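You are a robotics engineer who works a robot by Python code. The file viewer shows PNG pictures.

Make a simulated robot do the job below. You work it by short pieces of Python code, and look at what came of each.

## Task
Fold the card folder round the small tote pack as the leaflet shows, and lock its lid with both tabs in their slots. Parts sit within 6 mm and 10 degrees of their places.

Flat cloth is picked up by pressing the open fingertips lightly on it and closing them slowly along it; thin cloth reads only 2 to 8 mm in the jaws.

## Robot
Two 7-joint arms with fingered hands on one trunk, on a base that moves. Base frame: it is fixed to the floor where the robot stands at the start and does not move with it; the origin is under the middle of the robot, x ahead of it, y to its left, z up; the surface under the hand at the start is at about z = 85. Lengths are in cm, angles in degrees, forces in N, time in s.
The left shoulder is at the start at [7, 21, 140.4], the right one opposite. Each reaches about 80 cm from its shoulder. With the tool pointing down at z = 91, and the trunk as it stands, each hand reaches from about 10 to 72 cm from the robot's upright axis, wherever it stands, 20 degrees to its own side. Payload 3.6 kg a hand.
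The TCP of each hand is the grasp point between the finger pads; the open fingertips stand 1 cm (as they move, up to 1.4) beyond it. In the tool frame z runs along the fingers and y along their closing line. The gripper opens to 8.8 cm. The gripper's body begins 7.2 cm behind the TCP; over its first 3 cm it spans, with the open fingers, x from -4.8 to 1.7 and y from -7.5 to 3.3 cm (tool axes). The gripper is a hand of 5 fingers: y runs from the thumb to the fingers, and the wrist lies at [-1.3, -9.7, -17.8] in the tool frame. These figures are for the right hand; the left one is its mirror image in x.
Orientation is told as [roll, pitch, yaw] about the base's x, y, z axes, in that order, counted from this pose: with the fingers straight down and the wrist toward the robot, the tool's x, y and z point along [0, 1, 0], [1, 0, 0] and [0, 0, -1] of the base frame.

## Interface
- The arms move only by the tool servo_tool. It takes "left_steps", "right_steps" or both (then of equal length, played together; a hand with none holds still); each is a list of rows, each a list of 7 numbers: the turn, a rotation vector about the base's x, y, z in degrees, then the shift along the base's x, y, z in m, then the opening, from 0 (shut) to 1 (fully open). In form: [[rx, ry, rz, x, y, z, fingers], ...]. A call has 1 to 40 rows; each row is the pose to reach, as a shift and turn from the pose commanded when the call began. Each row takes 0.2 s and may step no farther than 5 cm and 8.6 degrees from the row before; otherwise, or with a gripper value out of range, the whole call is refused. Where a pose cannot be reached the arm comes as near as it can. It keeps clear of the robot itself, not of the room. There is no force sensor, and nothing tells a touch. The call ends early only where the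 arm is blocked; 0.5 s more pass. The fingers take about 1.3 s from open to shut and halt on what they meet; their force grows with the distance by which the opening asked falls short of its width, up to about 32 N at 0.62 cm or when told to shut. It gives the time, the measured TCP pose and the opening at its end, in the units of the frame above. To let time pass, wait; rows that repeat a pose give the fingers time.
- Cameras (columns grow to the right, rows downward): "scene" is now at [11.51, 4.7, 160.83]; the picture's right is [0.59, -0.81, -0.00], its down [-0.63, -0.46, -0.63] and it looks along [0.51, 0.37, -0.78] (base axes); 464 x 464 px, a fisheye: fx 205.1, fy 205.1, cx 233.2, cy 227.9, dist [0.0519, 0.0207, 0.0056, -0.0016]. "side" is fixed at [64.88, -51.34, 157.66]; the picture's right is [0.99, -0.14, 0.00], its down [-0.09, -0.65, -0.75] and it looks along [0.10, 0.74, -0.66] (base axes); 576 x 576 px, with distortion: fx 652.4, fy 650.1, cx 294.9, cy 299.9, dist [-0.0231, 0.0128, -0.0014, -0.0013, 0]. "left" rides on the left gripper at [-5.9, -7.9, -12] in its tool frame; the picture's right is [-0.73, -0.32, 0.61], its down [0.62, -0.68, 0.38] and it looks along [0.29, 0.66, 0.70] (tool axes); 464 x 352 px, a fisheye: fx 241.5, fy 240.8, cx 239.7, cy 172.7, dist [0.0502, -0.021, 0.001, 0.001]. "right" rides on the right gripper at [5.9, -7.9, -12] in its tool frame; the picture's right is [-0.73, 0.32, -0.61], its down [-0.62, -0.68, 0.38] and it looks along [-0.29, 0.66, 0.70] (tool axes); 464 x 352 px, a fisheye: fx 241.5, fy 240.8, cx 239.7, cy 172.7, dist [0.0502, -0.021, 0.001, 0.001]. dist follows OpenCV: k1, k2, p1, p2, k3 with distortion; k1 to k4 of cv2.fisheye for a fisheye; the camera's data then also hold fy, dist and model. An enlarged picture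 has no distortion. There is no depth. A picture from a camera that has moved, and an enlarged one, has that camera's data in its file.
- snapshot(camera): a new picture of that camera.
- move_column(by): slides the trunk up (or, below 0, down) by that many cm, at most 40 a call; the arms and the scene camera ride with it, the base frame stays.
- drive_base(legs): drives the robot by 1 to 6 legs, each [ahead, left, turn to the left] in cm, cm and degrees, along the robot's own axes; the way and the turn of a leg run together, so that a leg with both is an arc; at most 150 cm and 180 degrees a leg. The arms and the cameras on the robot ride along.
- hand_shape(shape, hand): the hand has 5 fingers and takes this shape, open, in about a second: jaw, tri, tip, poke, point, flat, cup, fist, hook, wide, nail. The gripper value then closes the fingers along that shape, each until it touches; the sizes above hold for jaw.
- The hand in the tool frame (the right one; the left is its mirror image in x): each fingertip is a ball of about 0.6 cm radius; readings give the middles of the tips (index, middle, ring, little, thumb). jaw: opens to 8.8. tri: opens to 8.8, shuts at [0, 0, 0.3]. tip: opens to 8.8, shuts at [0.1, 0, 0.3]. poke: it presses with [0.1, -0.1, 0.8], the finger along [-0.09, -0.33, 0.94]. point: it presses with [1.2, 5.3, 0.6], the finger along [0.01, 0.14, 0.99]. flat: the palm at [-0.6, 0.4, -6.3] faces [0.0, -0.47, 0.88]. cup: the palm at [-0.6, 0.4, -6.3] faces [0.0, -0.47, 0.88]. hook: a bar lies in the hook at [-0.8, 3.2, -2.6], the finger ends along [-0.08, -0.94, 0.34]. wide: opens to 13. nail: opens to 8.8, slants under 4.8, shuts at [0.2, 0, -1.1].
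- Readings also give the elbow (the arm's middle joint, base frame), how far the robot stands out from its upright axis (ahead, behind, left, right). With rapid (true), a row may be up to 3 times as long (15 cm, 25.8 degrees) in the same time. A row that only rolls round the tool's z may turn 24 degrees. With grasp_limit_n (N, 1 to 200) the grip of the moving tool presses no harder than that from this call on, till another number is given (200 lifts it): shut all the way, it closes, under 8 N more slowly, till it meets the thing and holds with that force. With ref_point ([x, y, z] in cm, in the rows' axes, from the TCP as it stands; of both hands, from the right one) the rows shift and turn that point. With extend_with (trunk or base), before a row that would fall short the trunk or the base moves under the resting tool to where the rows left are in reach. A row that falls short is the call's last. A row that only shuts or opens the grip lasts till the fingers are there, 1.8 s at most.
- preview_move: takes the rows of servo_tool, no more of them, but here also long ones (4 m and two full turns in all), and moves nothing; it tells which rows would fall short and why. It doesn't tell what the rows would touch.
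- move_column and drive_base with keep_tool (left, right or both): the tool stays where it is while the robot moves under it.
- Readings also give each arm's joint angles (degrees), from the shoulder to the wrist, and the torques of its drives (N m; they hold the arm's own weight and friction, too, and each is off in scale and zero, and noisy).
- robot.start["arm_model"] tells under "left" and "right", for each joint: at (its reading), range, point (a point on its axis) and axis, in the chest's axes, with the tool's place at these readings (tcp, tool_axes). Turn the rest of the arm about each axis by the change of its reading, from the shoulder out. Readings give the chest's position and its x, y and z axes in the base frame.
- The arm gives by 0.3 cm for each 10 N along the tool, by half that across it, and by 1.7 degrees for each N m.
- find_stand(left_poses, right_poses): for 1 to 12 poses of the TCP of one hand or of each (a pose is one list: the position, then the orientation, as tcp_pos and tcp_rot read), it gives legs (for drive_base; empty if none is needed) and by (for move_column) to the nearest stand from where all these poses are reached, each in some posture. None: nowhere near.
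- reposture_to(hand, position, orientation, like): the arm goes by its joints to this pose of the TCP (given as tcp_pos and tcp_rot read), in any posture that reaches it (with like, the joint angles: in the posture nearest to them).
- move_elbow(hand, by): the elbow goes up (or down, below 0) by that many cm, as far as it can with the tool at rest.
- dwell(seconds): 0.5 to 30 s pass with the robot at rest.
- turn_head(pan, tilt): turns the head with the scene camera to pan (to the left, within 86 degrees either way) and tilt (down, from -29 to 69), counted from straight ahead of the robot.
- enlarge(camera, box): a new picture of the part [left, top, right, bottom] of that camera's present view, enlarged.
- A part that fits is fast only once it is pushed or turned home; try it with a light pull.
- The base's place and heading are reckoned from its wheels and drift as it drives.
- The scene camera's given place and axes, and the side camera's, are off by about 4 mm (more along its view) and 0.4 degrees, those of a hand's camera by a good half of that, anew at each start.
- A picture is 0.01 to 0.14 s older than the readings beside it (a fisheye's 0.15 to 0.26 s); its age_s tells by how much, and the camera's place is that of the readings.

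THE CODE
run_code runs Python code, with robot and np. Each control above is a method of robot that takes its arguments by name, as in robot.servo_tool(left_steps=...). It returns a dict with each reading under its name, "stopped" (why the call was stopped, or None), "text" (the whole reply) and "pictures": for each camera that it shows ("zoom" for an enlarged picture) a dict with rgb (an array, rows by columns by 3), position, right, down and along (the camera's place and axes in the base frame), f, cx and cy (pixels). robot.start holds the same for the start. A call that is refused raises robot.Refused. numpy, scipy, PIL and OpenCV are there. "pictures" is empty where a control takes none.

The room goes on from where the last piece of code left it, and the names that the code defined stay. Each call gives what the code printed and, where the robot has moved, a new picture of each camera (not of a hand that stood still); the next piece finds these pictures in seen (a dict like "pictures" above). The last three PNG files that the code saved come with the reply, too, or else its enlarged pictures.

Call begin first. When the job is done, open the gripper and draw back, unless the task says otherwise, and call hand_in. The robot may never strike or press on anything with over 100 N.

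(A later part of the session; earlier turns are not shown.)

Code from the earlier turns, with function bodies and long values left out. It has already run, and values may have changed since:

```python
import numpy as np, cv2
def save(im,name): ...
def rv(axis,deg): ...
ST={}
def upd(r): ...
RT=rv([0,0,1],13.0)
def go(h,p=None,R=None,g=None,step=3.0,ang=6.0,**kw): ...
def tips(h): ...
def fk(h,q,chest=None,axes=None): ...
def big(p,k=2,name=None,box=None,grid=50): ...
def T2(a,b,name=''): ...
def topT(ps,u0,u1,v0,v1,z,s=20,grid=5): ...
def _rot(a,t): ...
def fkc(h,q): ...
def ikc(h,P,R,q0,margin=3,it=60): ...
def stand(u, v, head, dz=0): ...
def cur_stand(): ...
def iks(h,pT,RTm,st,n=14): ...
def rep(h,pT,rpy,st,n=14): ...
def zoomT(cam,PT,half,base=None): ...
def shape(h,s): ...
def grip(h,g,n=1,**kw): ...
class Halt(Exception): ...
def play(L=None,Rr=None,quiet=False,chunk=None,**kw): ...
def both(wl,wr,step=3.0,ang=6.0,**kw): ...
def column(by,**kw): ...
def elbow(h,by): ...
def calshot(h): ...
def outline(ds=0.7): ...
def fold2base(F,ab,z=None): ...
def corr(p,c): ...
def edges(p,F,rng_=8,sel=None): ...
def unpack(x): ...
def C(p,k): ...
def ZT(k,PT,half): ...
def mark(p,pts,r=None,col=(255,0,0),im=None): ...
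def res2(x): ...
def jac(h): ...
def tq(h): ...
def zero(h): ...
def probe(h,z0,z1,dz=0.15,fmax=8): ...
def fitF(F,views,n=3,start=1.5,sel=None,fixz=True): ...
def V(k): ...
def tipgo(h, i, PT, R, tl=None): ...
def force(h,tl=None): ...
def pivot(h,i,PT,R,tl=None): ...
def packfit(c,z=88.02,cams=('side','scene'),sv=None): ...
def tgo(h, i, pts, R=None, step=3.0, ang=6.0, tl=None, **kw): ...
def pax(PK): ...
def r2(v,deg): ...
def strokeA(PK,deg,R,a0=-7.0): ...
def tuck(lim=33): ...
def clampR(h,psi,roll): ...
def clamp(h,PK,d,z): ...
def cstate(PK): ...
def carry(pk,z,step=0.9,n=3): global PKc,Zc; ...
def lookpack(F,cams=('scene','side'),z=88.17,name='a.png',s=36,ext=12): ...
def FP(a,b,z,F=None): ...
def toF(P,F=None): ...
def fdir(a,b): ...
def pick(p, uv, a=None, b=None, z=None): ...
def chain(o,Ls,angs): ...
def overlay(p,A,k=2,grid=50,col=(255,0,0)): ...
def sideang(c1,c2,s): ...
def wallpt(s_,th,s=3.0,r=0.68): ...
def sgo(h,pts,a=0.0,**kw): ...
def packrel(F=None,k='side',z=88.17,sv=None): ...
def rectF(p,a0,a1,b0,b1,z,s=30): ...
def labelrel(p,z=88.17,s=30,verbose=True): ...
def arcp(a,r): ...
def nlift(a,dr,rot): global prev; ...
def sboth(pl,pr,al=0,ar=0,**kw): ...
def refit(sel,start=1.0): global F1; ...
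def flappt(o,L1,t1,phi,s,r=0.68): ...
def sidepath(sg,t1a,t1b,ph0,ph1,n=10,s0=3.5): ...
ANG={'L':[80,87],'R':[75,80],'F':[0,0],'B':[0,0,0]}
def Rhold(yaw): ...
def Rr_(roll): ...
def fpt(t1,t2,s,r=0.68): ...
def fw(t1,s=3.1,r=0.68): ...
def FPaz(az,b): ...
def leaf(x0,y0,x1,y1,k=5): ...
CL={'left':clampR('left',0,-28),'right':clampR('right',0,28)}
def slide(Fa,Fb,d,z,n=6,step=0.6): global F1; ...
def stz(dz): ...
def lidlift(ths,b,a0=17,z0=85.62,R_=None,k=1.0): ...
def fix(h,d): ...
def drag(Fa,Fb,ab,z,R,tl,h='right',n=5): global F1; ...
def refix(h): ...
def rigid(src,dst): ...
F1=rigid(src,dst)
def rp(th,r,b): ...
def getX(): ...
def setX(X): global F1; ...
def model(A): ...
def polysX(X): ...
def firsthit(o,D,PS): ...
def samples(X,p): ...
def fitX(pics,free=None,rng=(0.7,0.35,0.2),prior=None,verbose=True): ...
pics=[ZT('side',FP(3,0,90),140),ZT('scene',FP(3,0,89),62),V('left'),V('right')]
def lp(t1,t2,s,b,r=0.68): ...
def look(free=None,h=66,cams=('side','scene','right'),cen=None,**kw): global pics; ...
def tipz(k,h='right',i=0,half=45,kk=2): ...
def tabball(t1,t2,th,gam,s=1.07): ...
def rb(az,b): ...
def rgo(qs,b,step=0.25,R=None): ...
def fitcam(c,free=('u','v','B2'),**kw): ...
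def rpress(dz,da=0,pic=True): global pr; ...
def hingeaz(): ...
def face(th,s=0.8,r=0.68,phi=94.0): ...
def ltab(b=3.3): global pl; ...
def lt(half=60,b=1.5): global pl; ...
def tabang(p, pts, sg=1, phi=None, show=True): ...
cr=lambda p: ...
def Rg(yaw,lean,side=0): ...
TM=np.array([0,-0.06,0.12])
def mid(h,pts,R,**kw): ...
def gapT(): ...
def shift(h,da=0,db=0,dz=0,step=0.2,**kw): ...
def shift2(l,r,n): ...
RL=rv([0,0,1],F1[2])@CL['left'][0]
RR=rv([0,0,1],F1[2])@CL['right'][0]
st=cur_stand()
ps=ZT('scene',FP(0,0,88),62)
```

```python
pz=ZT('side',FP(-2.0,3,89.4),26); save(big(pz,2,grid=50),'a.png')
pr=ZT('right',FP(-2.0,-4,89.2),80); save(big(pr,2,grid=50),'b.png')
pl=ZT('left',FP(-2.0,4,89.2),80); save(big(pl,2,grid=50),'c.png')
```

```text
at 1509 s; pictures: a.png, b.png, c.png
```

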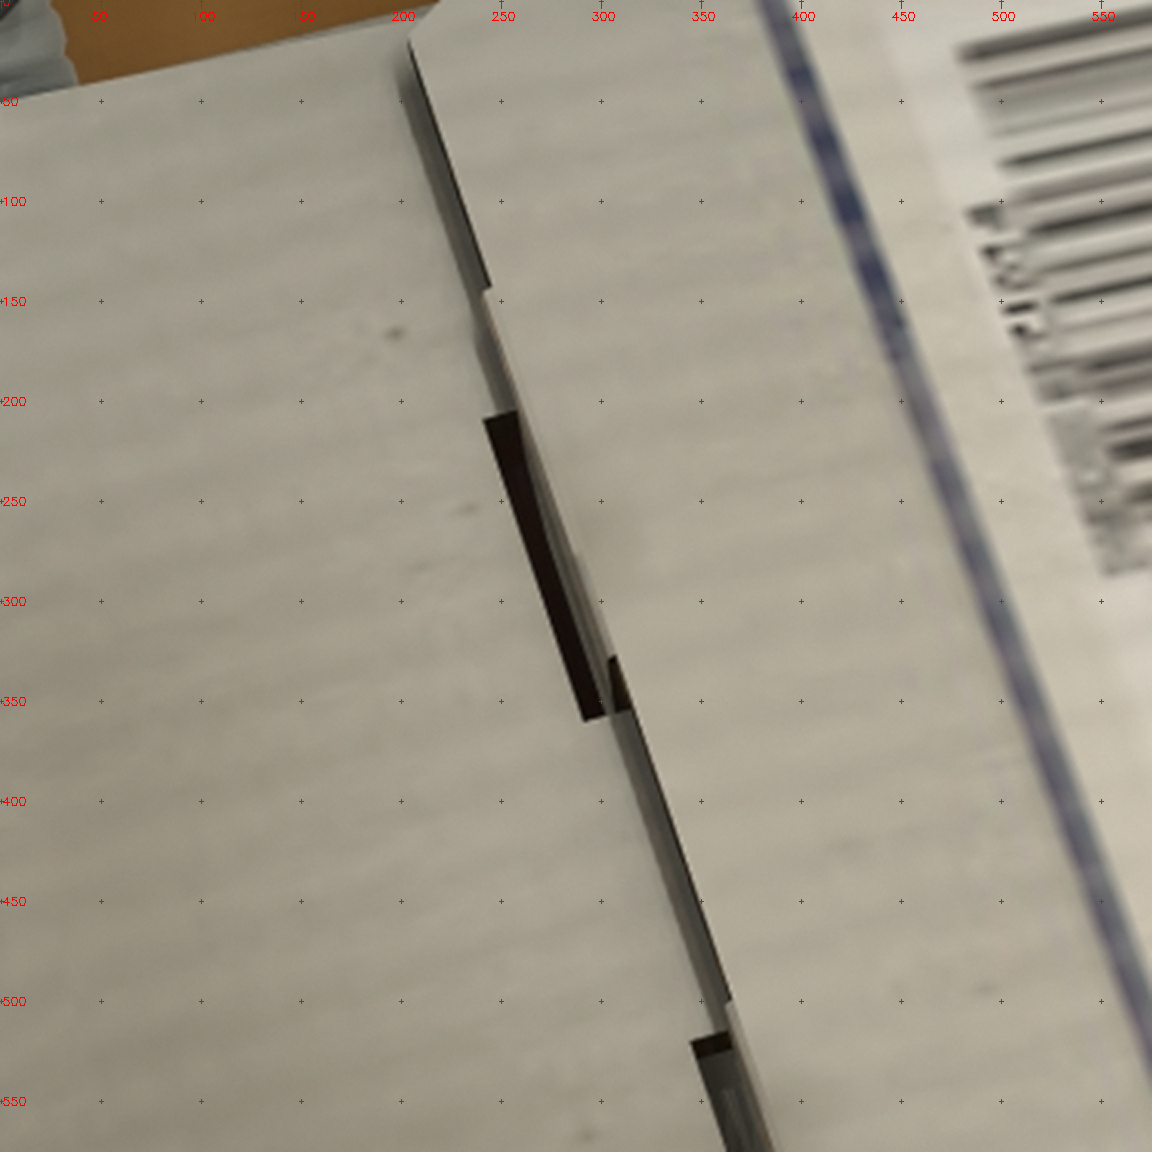

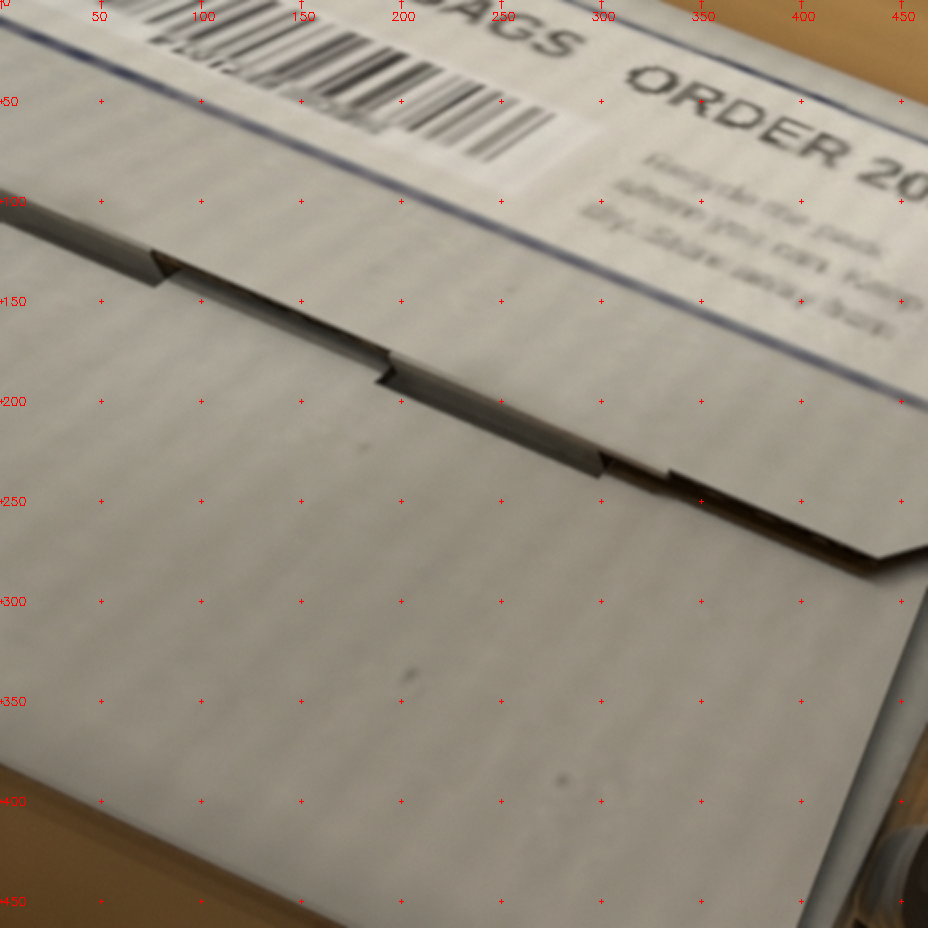

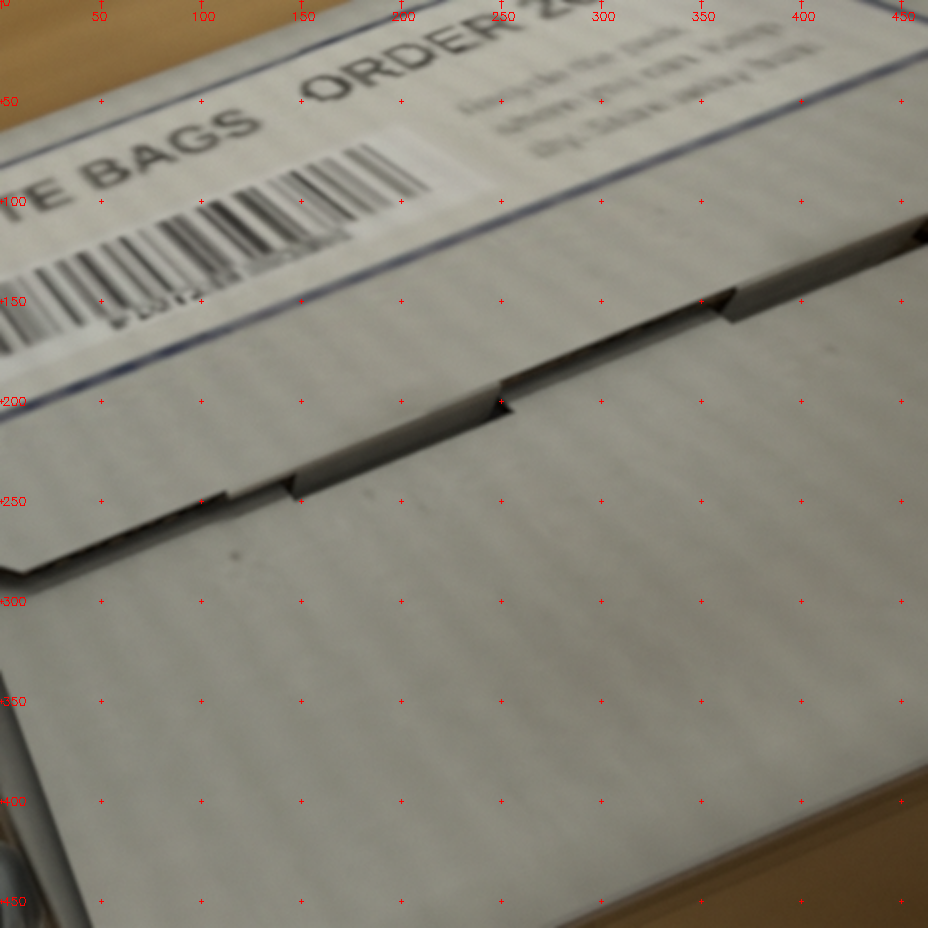

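```python
ANG['L']=[89,91]; ANG['R']=[89,91]; ANG['F']=[86,93]; ANG['B']=[92,86,93,97]
look(free=['u','v','yaw','F1','F2','B1','B2'],cams=('side','scene')); gapT()
pz=ZT('side',FP(7,-10,87.5),22); save(big(pz,2,grid=50),'a.png')
pr=ZT('right',FP(-7.2,-10,87.3),50); save(np.hstack([big(pr,2,grid=50),overlay(pr,ANG,2)]),'b.png')
pl=ZT('left',FP(-7.2,10,87.3),50); save(np.hstack([big(pl,2,grid=50),overlay(pl,ANG,2)]),'c.png')
```

```text
{'u': 60.49, 'v': 7.21, 'yaw': -0.32, 'L1': 89.0, 'L2': 91.0, 'R1': 89.0, 'R2': 91.0, 'F1': 86.98, 'F2': 89.86, 'B1': 90.63, 'B2': 85.68, 'TL': 93.0, 'TR': 97.0} n [78, 81] med 0.017
tab tip - slot (a,z): L [ 0.17 -0.59] R [ 0.24 -0.58] root [0.18 0.48]
at 1515 s; pictures: a.png, b.png, c.png
```

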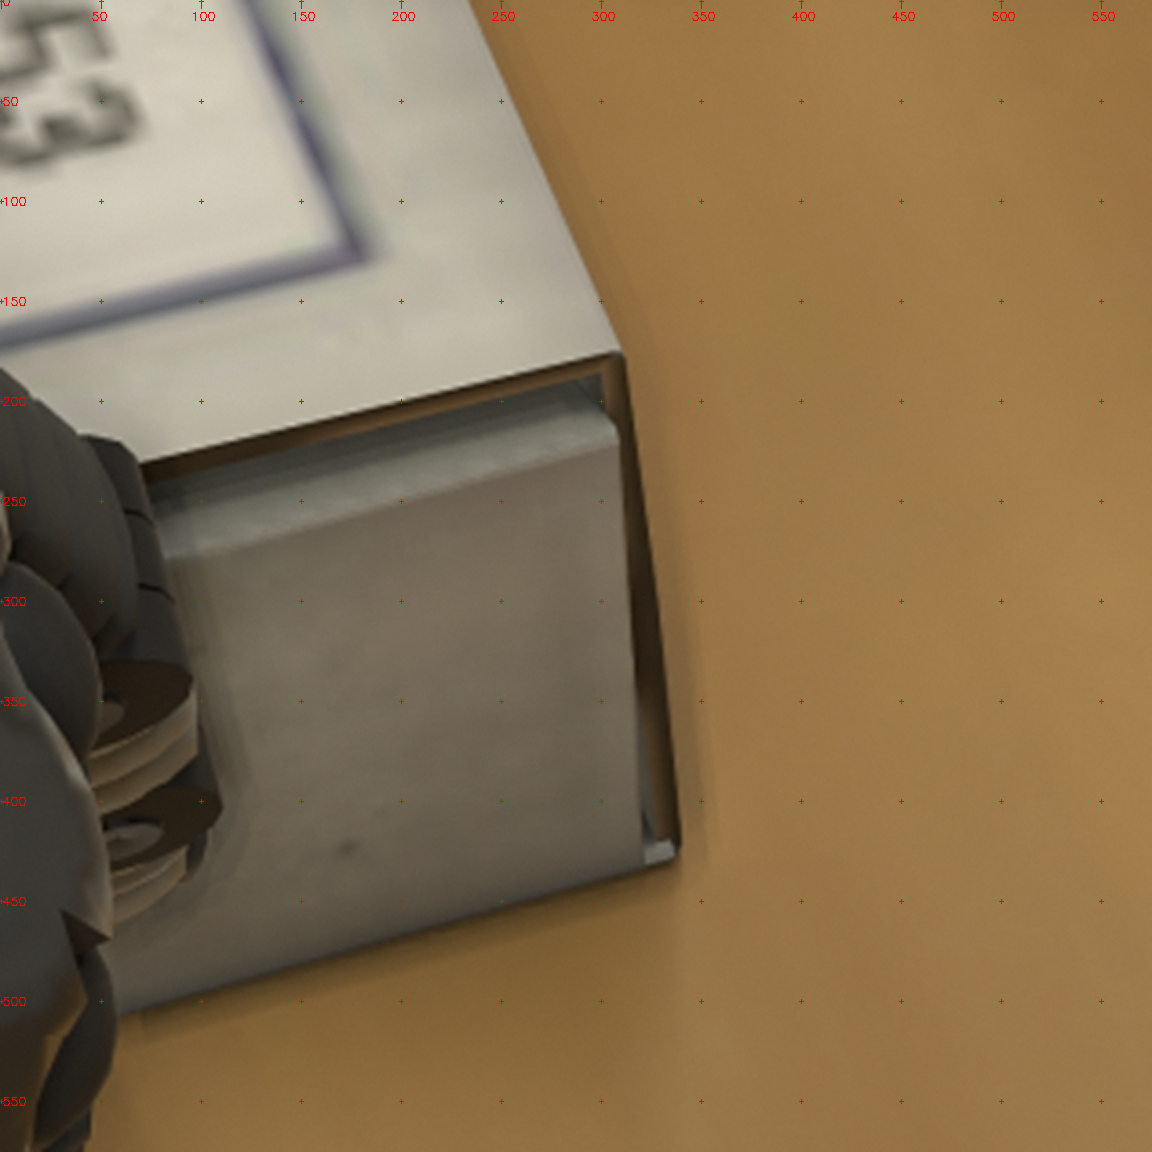

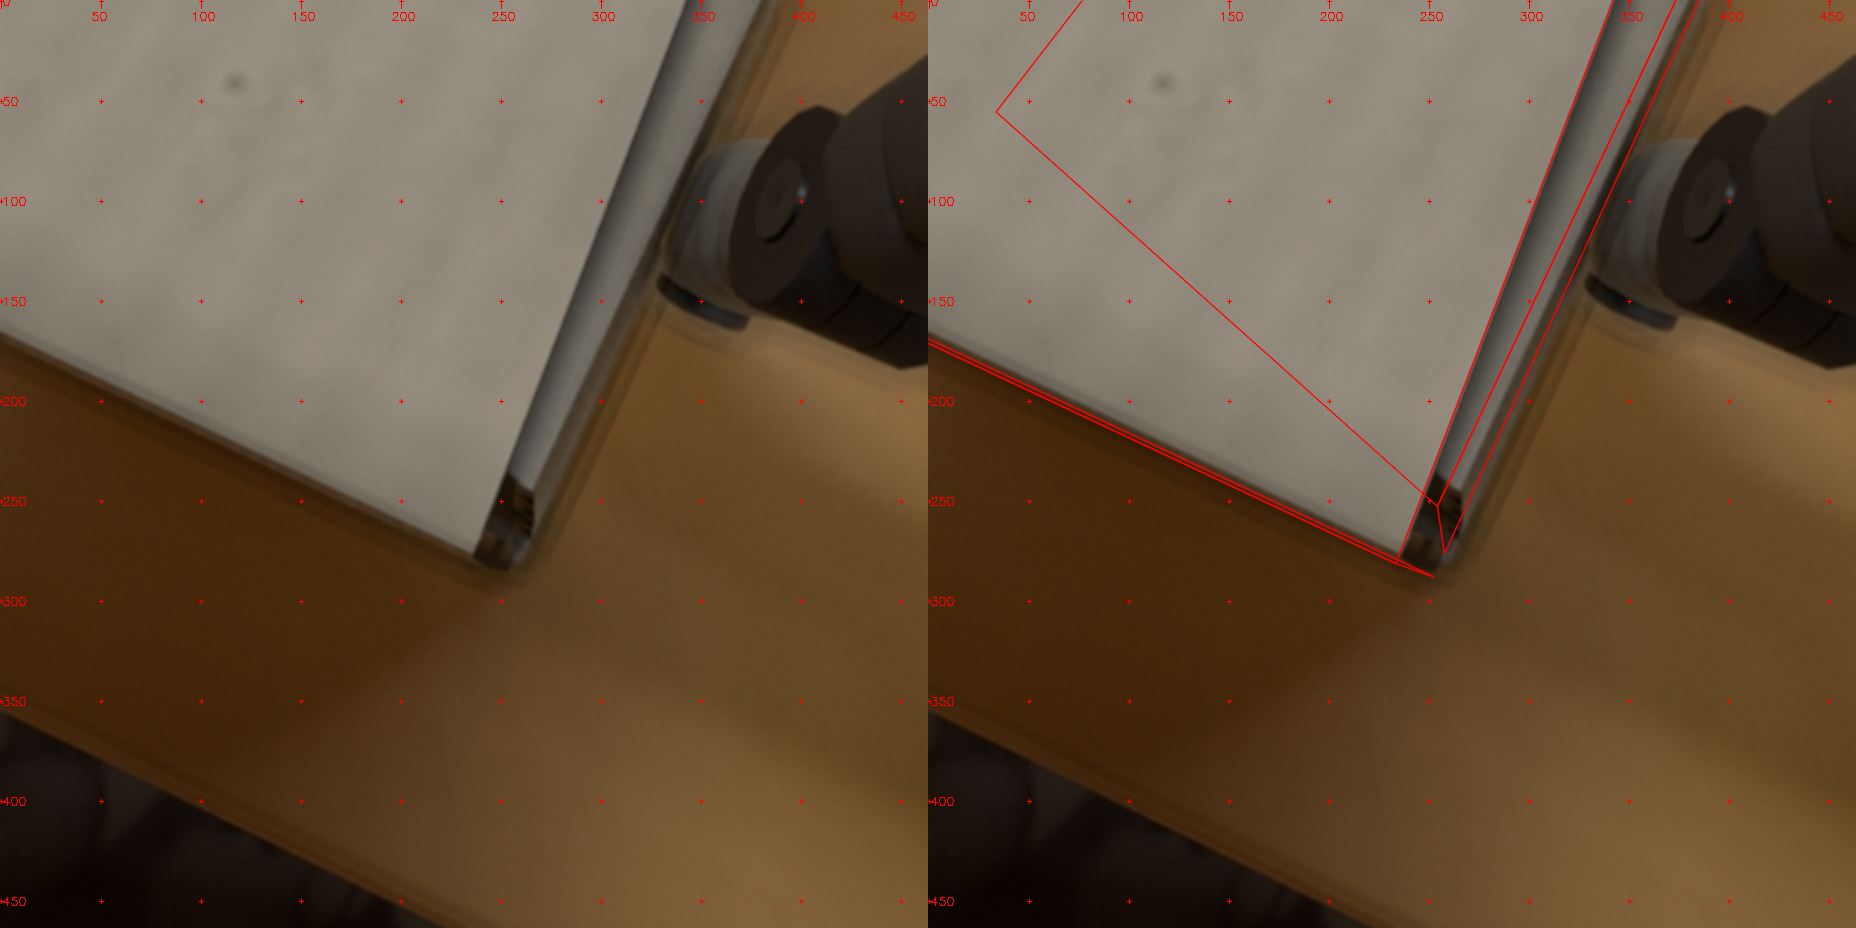

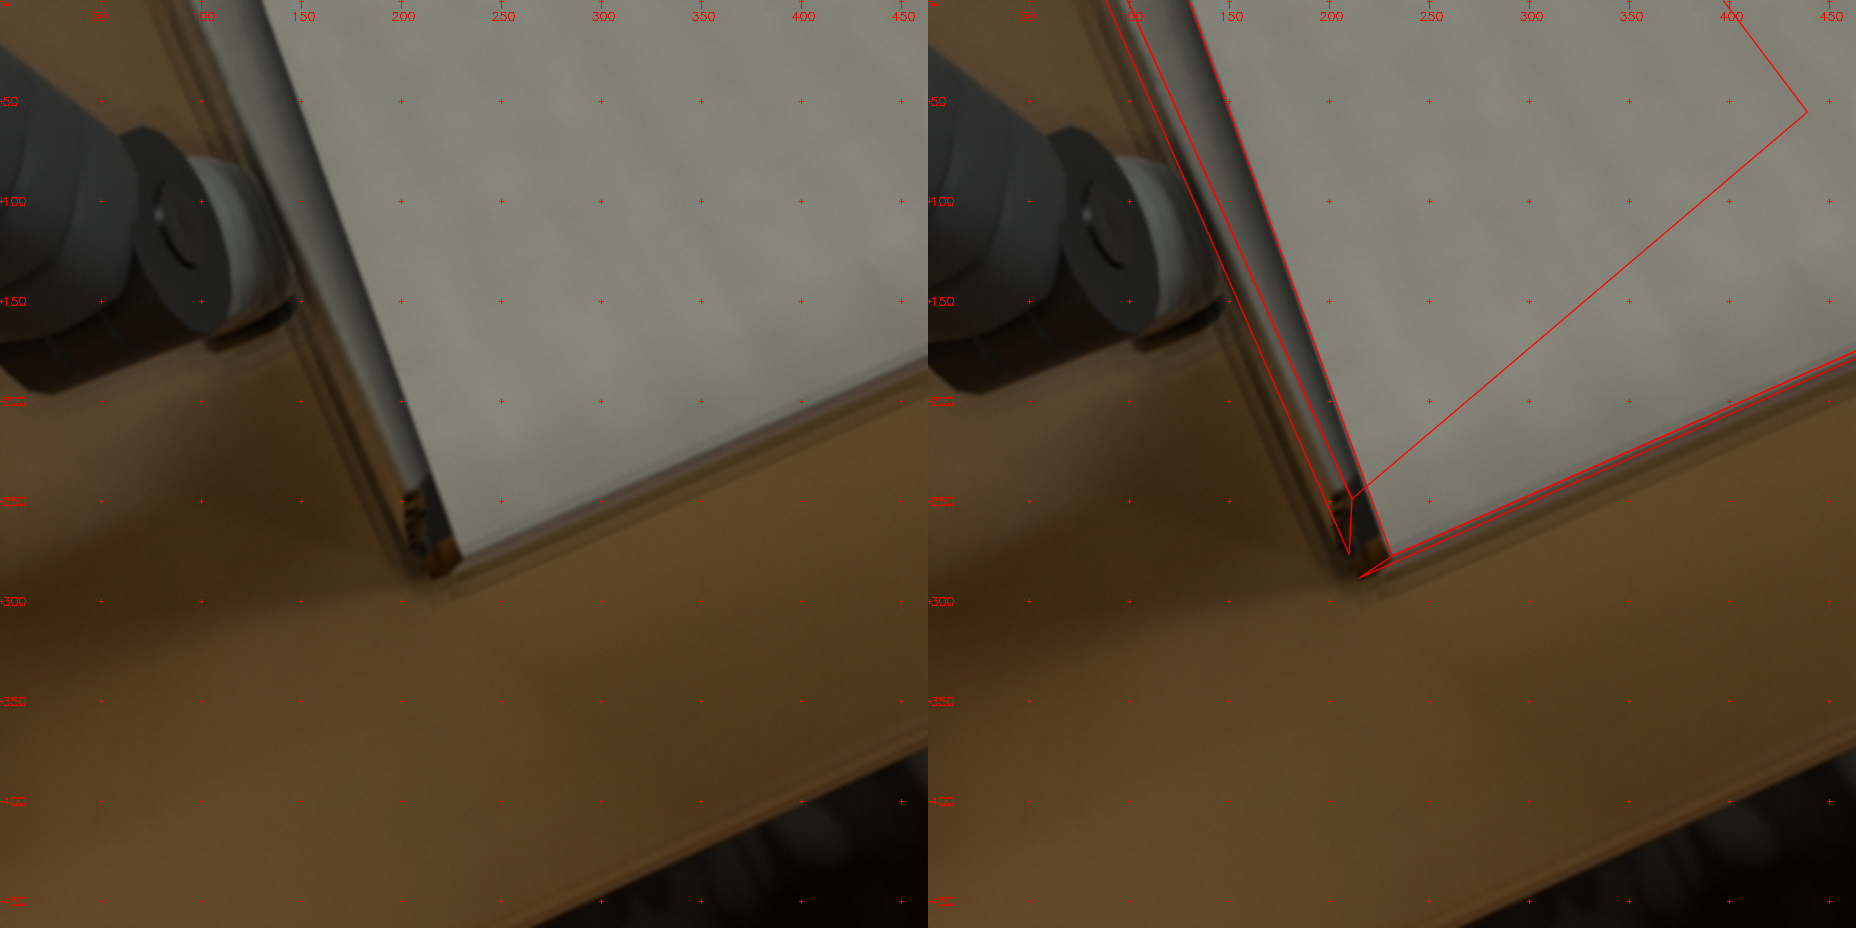

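```python
Fk=F1.copy()
F1=np.array([60.31,6.94,0.62,85.2,1])   # keep the clamp frame as commanded
for d in(10.1,9.9):
    sboth([(d,87.6)],[(-d,87.6)],step=0.1,quiet=True)
    fl,fr=force('left',TM),force('right',TM)
    print(d,fl,fr,[np.round([toF(t) for t in tips(h)[[0,4]]],2).tolist() for h in('left','right')])
    if abs(fl[1])+abs(fr[1])>22: break
Fc=F1.copy(); F1=Fk
pz=ZT('side',FP(7,-10,87.5),22); save(big(pz,2,grid=50),'a.png')
pr=ZT('right',FP(-7.2,-10,87.3),50); pl=ZT('left',FP(-7.2,10,87.3),50); save(np.hstack([big(pl,2,grid=50),big(pr,2,grid=50)]),'b.png')
pz=ZT('side',FP(-2.0,3,89.4),26); save(big(pz,2,grid=50),'c.png')
```

```text
10.1 [-0.6 -9.3  1.6] [ 0.7 11.9 -2.1] [[[4.45, 10.52, 87.57], [-4.31, 10.77, 87.52]], [[4.35, -10.46, 87.3], [-4.45, -10.42, 87.51]]]
9.9 [ -0.6 -12.2   3.5] [-1.3 14.4 -1.2] [[[4.56, 10.61, 87.69], [-4.35, 10.86, 87.64]], [[4.33, -10.37, 87.23], [-4.33, -10.37, 87.36]]]
at 1523 s; pictures: scene, side, a.png, b.png, c.png
```

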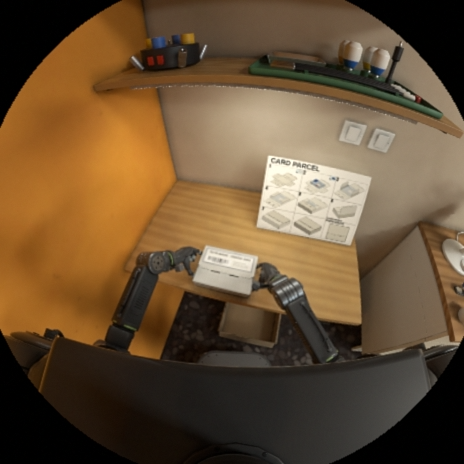

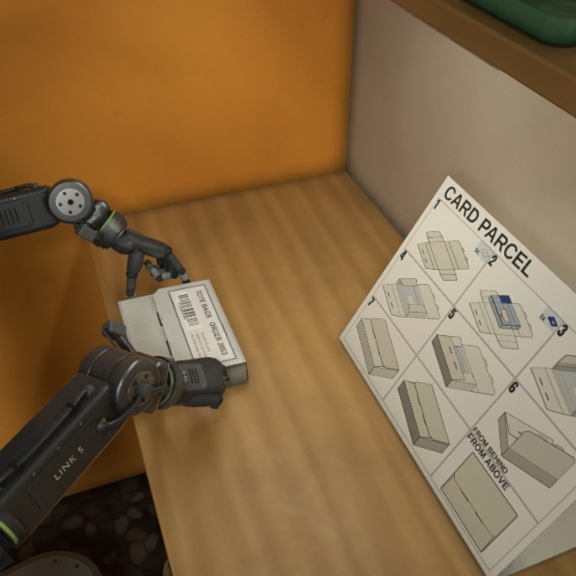

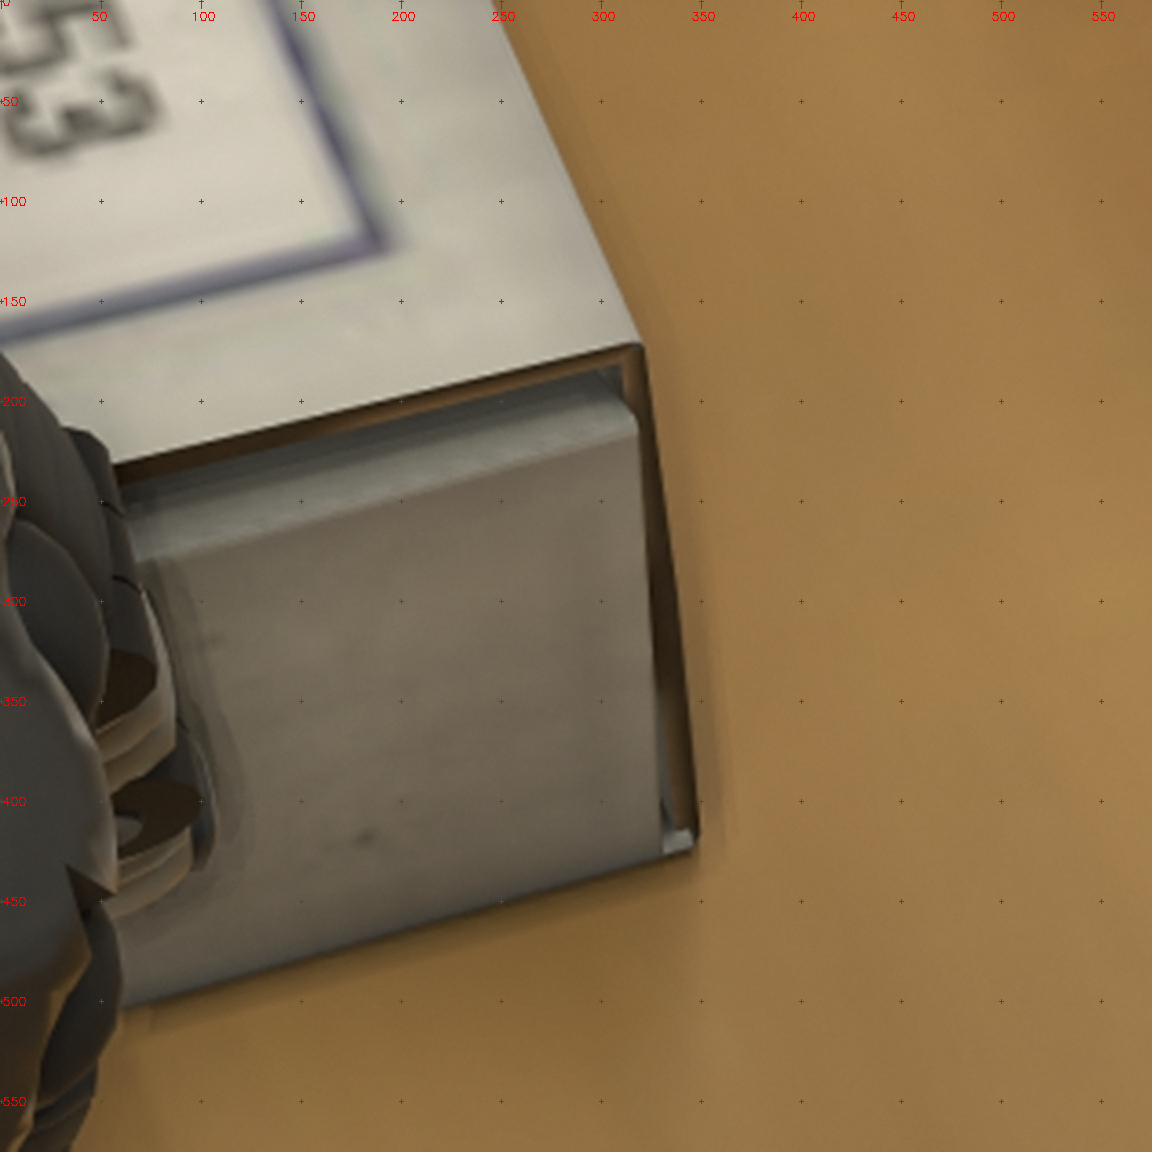

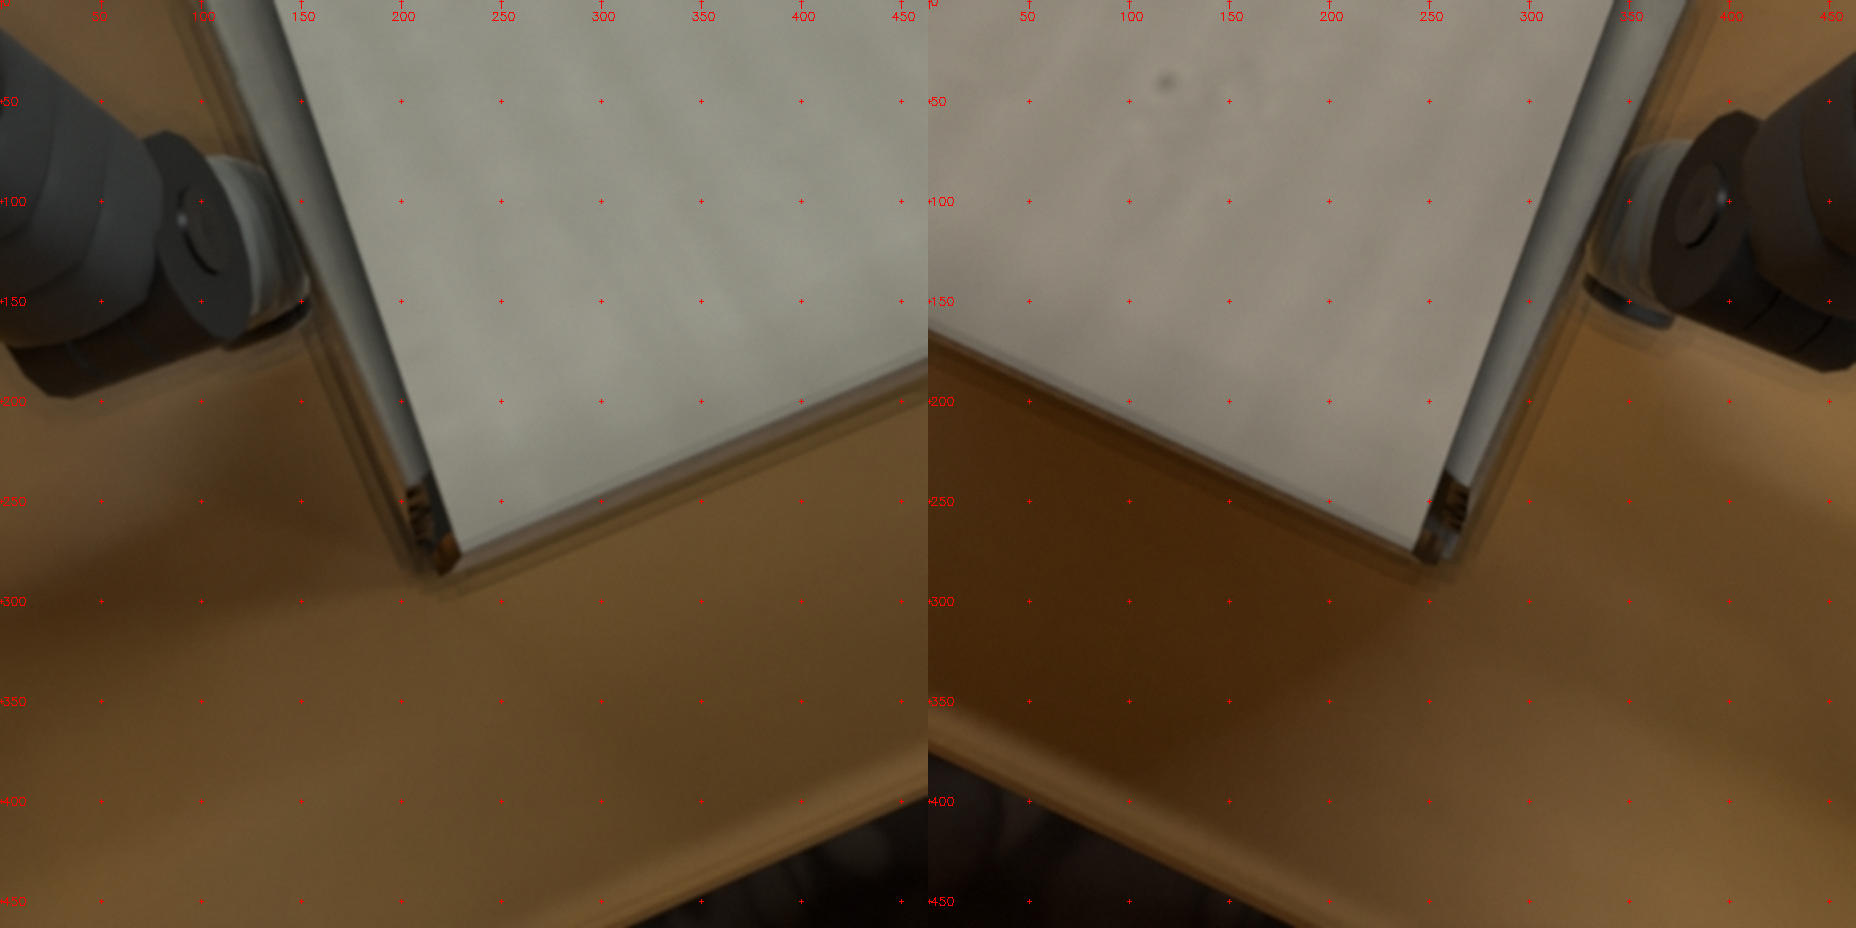

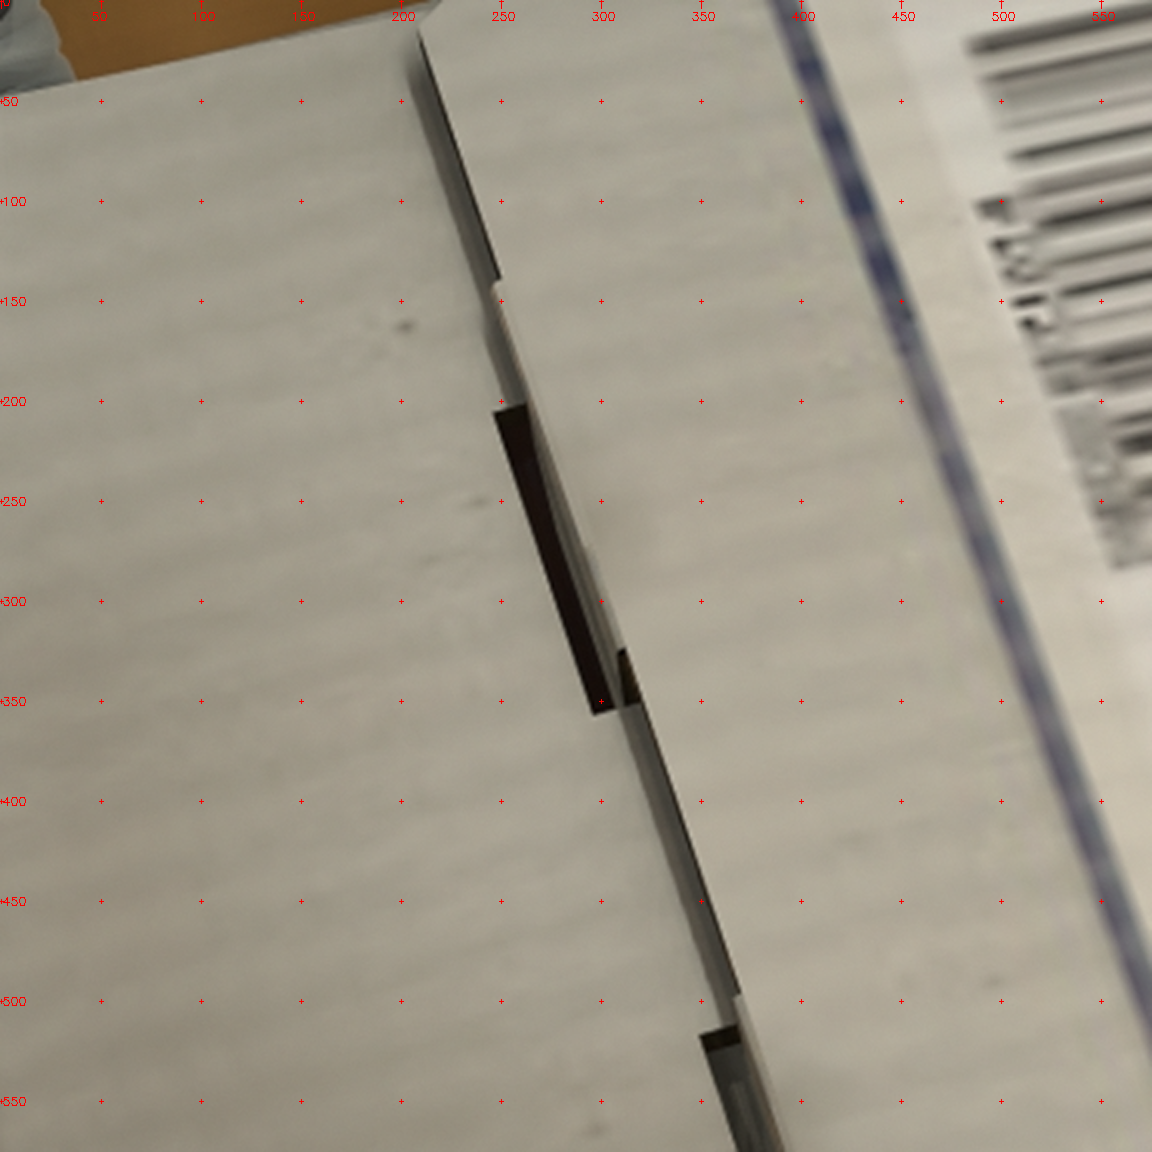

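```python
F1=Fc.copy()
sboth([(10.3,87.6)],[(-10.3,87.6)],step=0.1,quiet=True)
print(force('left',TM),force('right',TM))
Fb=np.array([68.1,11.6,0.6,85.2,1])
slide(Fc.copy(),Fb,10.3,87.6,n=6,step=0.6)
print(F1,[np.round([toF(t) for t in tips(h)[[0,4]]],2).tolist() for h in('left','right')])
Fc=F1.copy()
ps=ZT('scene',FP(0,0,88),58); save(big(ps,2,grid=50),'a.png')
```

```text
[-2.2 -7.6  2.7] [-0.1  8.8  1.1]
left T [68.24 22.37 87.99] err [0.1  0.35 0.18] 0.1deg gap 7.06 elbowT [ 29.2  27.1 106.4] q [16.6, 18.2, -10.3, 75.2, 52.8, -54.1, -7.6]
right T [68.43  1.05 87.63] err [ 0.12 -0.18 -0.1 ] 0.5deg gap 6.94 elbowT [ 37.  -28.2 103.6] q [10.1, 12.2, -33.5, 91.6, 3.1, -49.3, 58.4]
[68.1 11.6  0.6 85.2  1. ] [[[4.35, 10.55, 87.76], [-4.42, 10.69, 87.83]], [[4.28, -10.29, 87.3], [-4.55, -10.57, 87.53]]]
at 1531 s; pictures: scene, right, left, side, a.png
```

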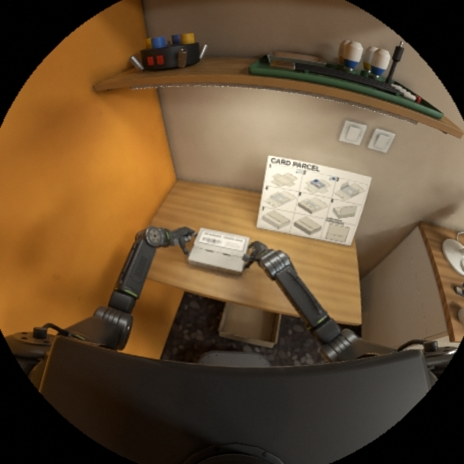

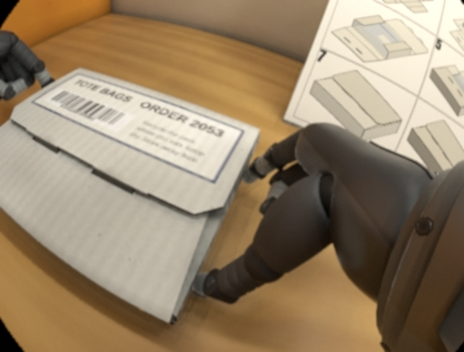

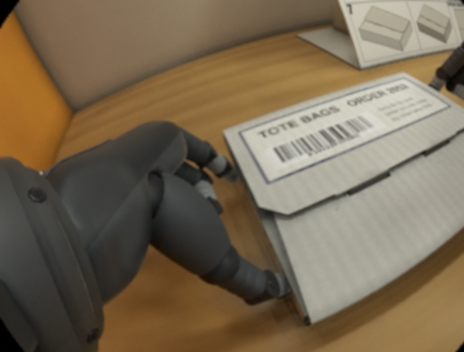

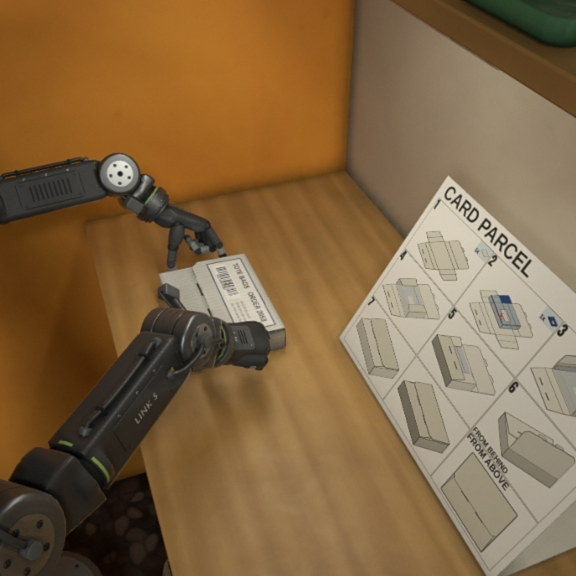

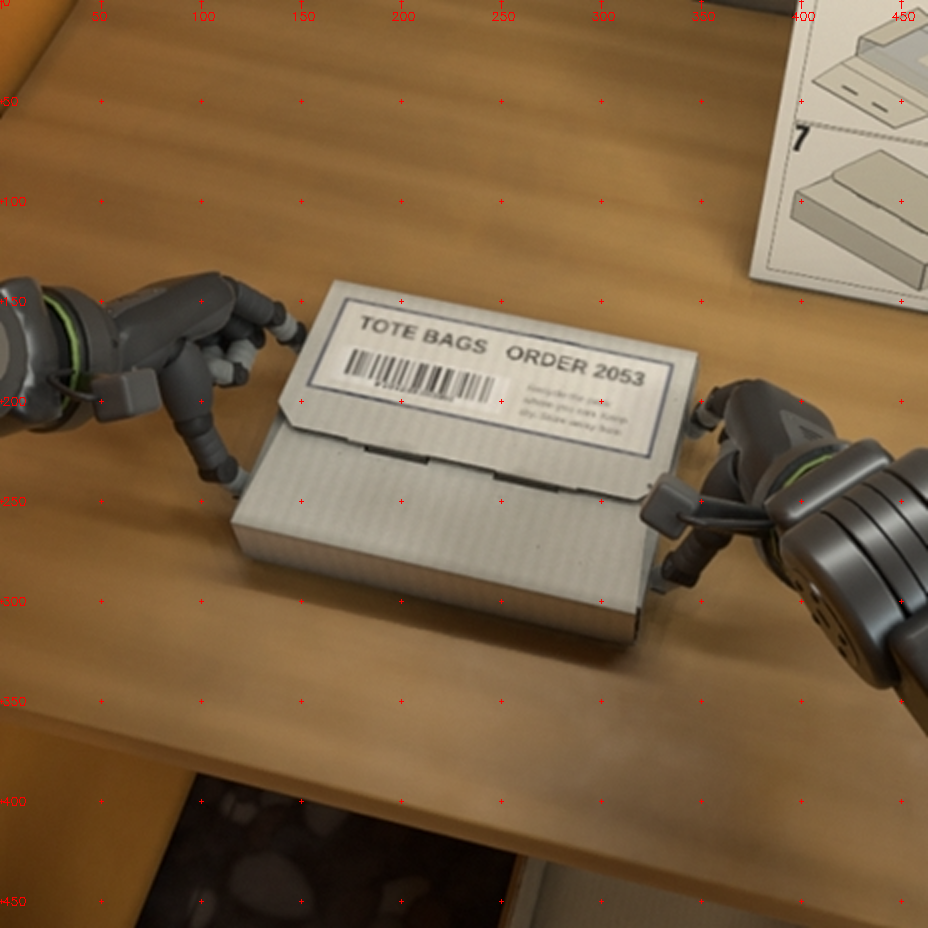

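```python
sboth([(10.35,87.35)],[(-10.35,87.35)],step=0.1,quiet=True)
upd(robot.dwell(seconds=3))
sboth([(11.4,87.35)],[(-11.4,87.35)],step=0.1,quiet=True)
sboth([(12.6,87.6)],[(-12.6,87.6)],step=0.5,quiet=True)
upd(robot.dwell(seconds=2))
F1=np.array([68.4,11.9,-0.3,85.2,1]); ANG['L']=[85,92]; ANG['R']=[85,92]
look(free=['u','v','yaw','L1','R1','F1','F2','B1','B2'],cams=('side','scene')); gapT()
save(big(pics[1],2,grid=50),'a.png')
pr=ZT('right',FP(-7.2,-10,87.3),50); pl=ZT('left',FP(-7.2,10,87.3),50); save(np.hstack([big(pl,2,grid=50),big(pr,2,grid=50)]),'b.png')
pz=ZT('side',FP(-2.0,3,89.4),26); save(big(pz,2,grid=50),'c.png')
```

```text
{'u': 68.57, 'v': 11.9, 'yaw': -0.42, 'L1': 89.66, 'L2': 92.0, 'R1': 266.29, 'R2': 92.0, 'F1': 83.62, 'F2': 94.15, 'B1': 93.67, 'B2': 83.2, 'TL': 93.0, 'TR': 97.0} n [71, 85] med 0.019
tab tip - slot (a,z): L [ 0.18 -0.6 ] R [ 0.25 -0.6 ] root [0.18 0.47]
at 1549 s; pictures: scene, right, left, side, a.png, b.png, c.png
```

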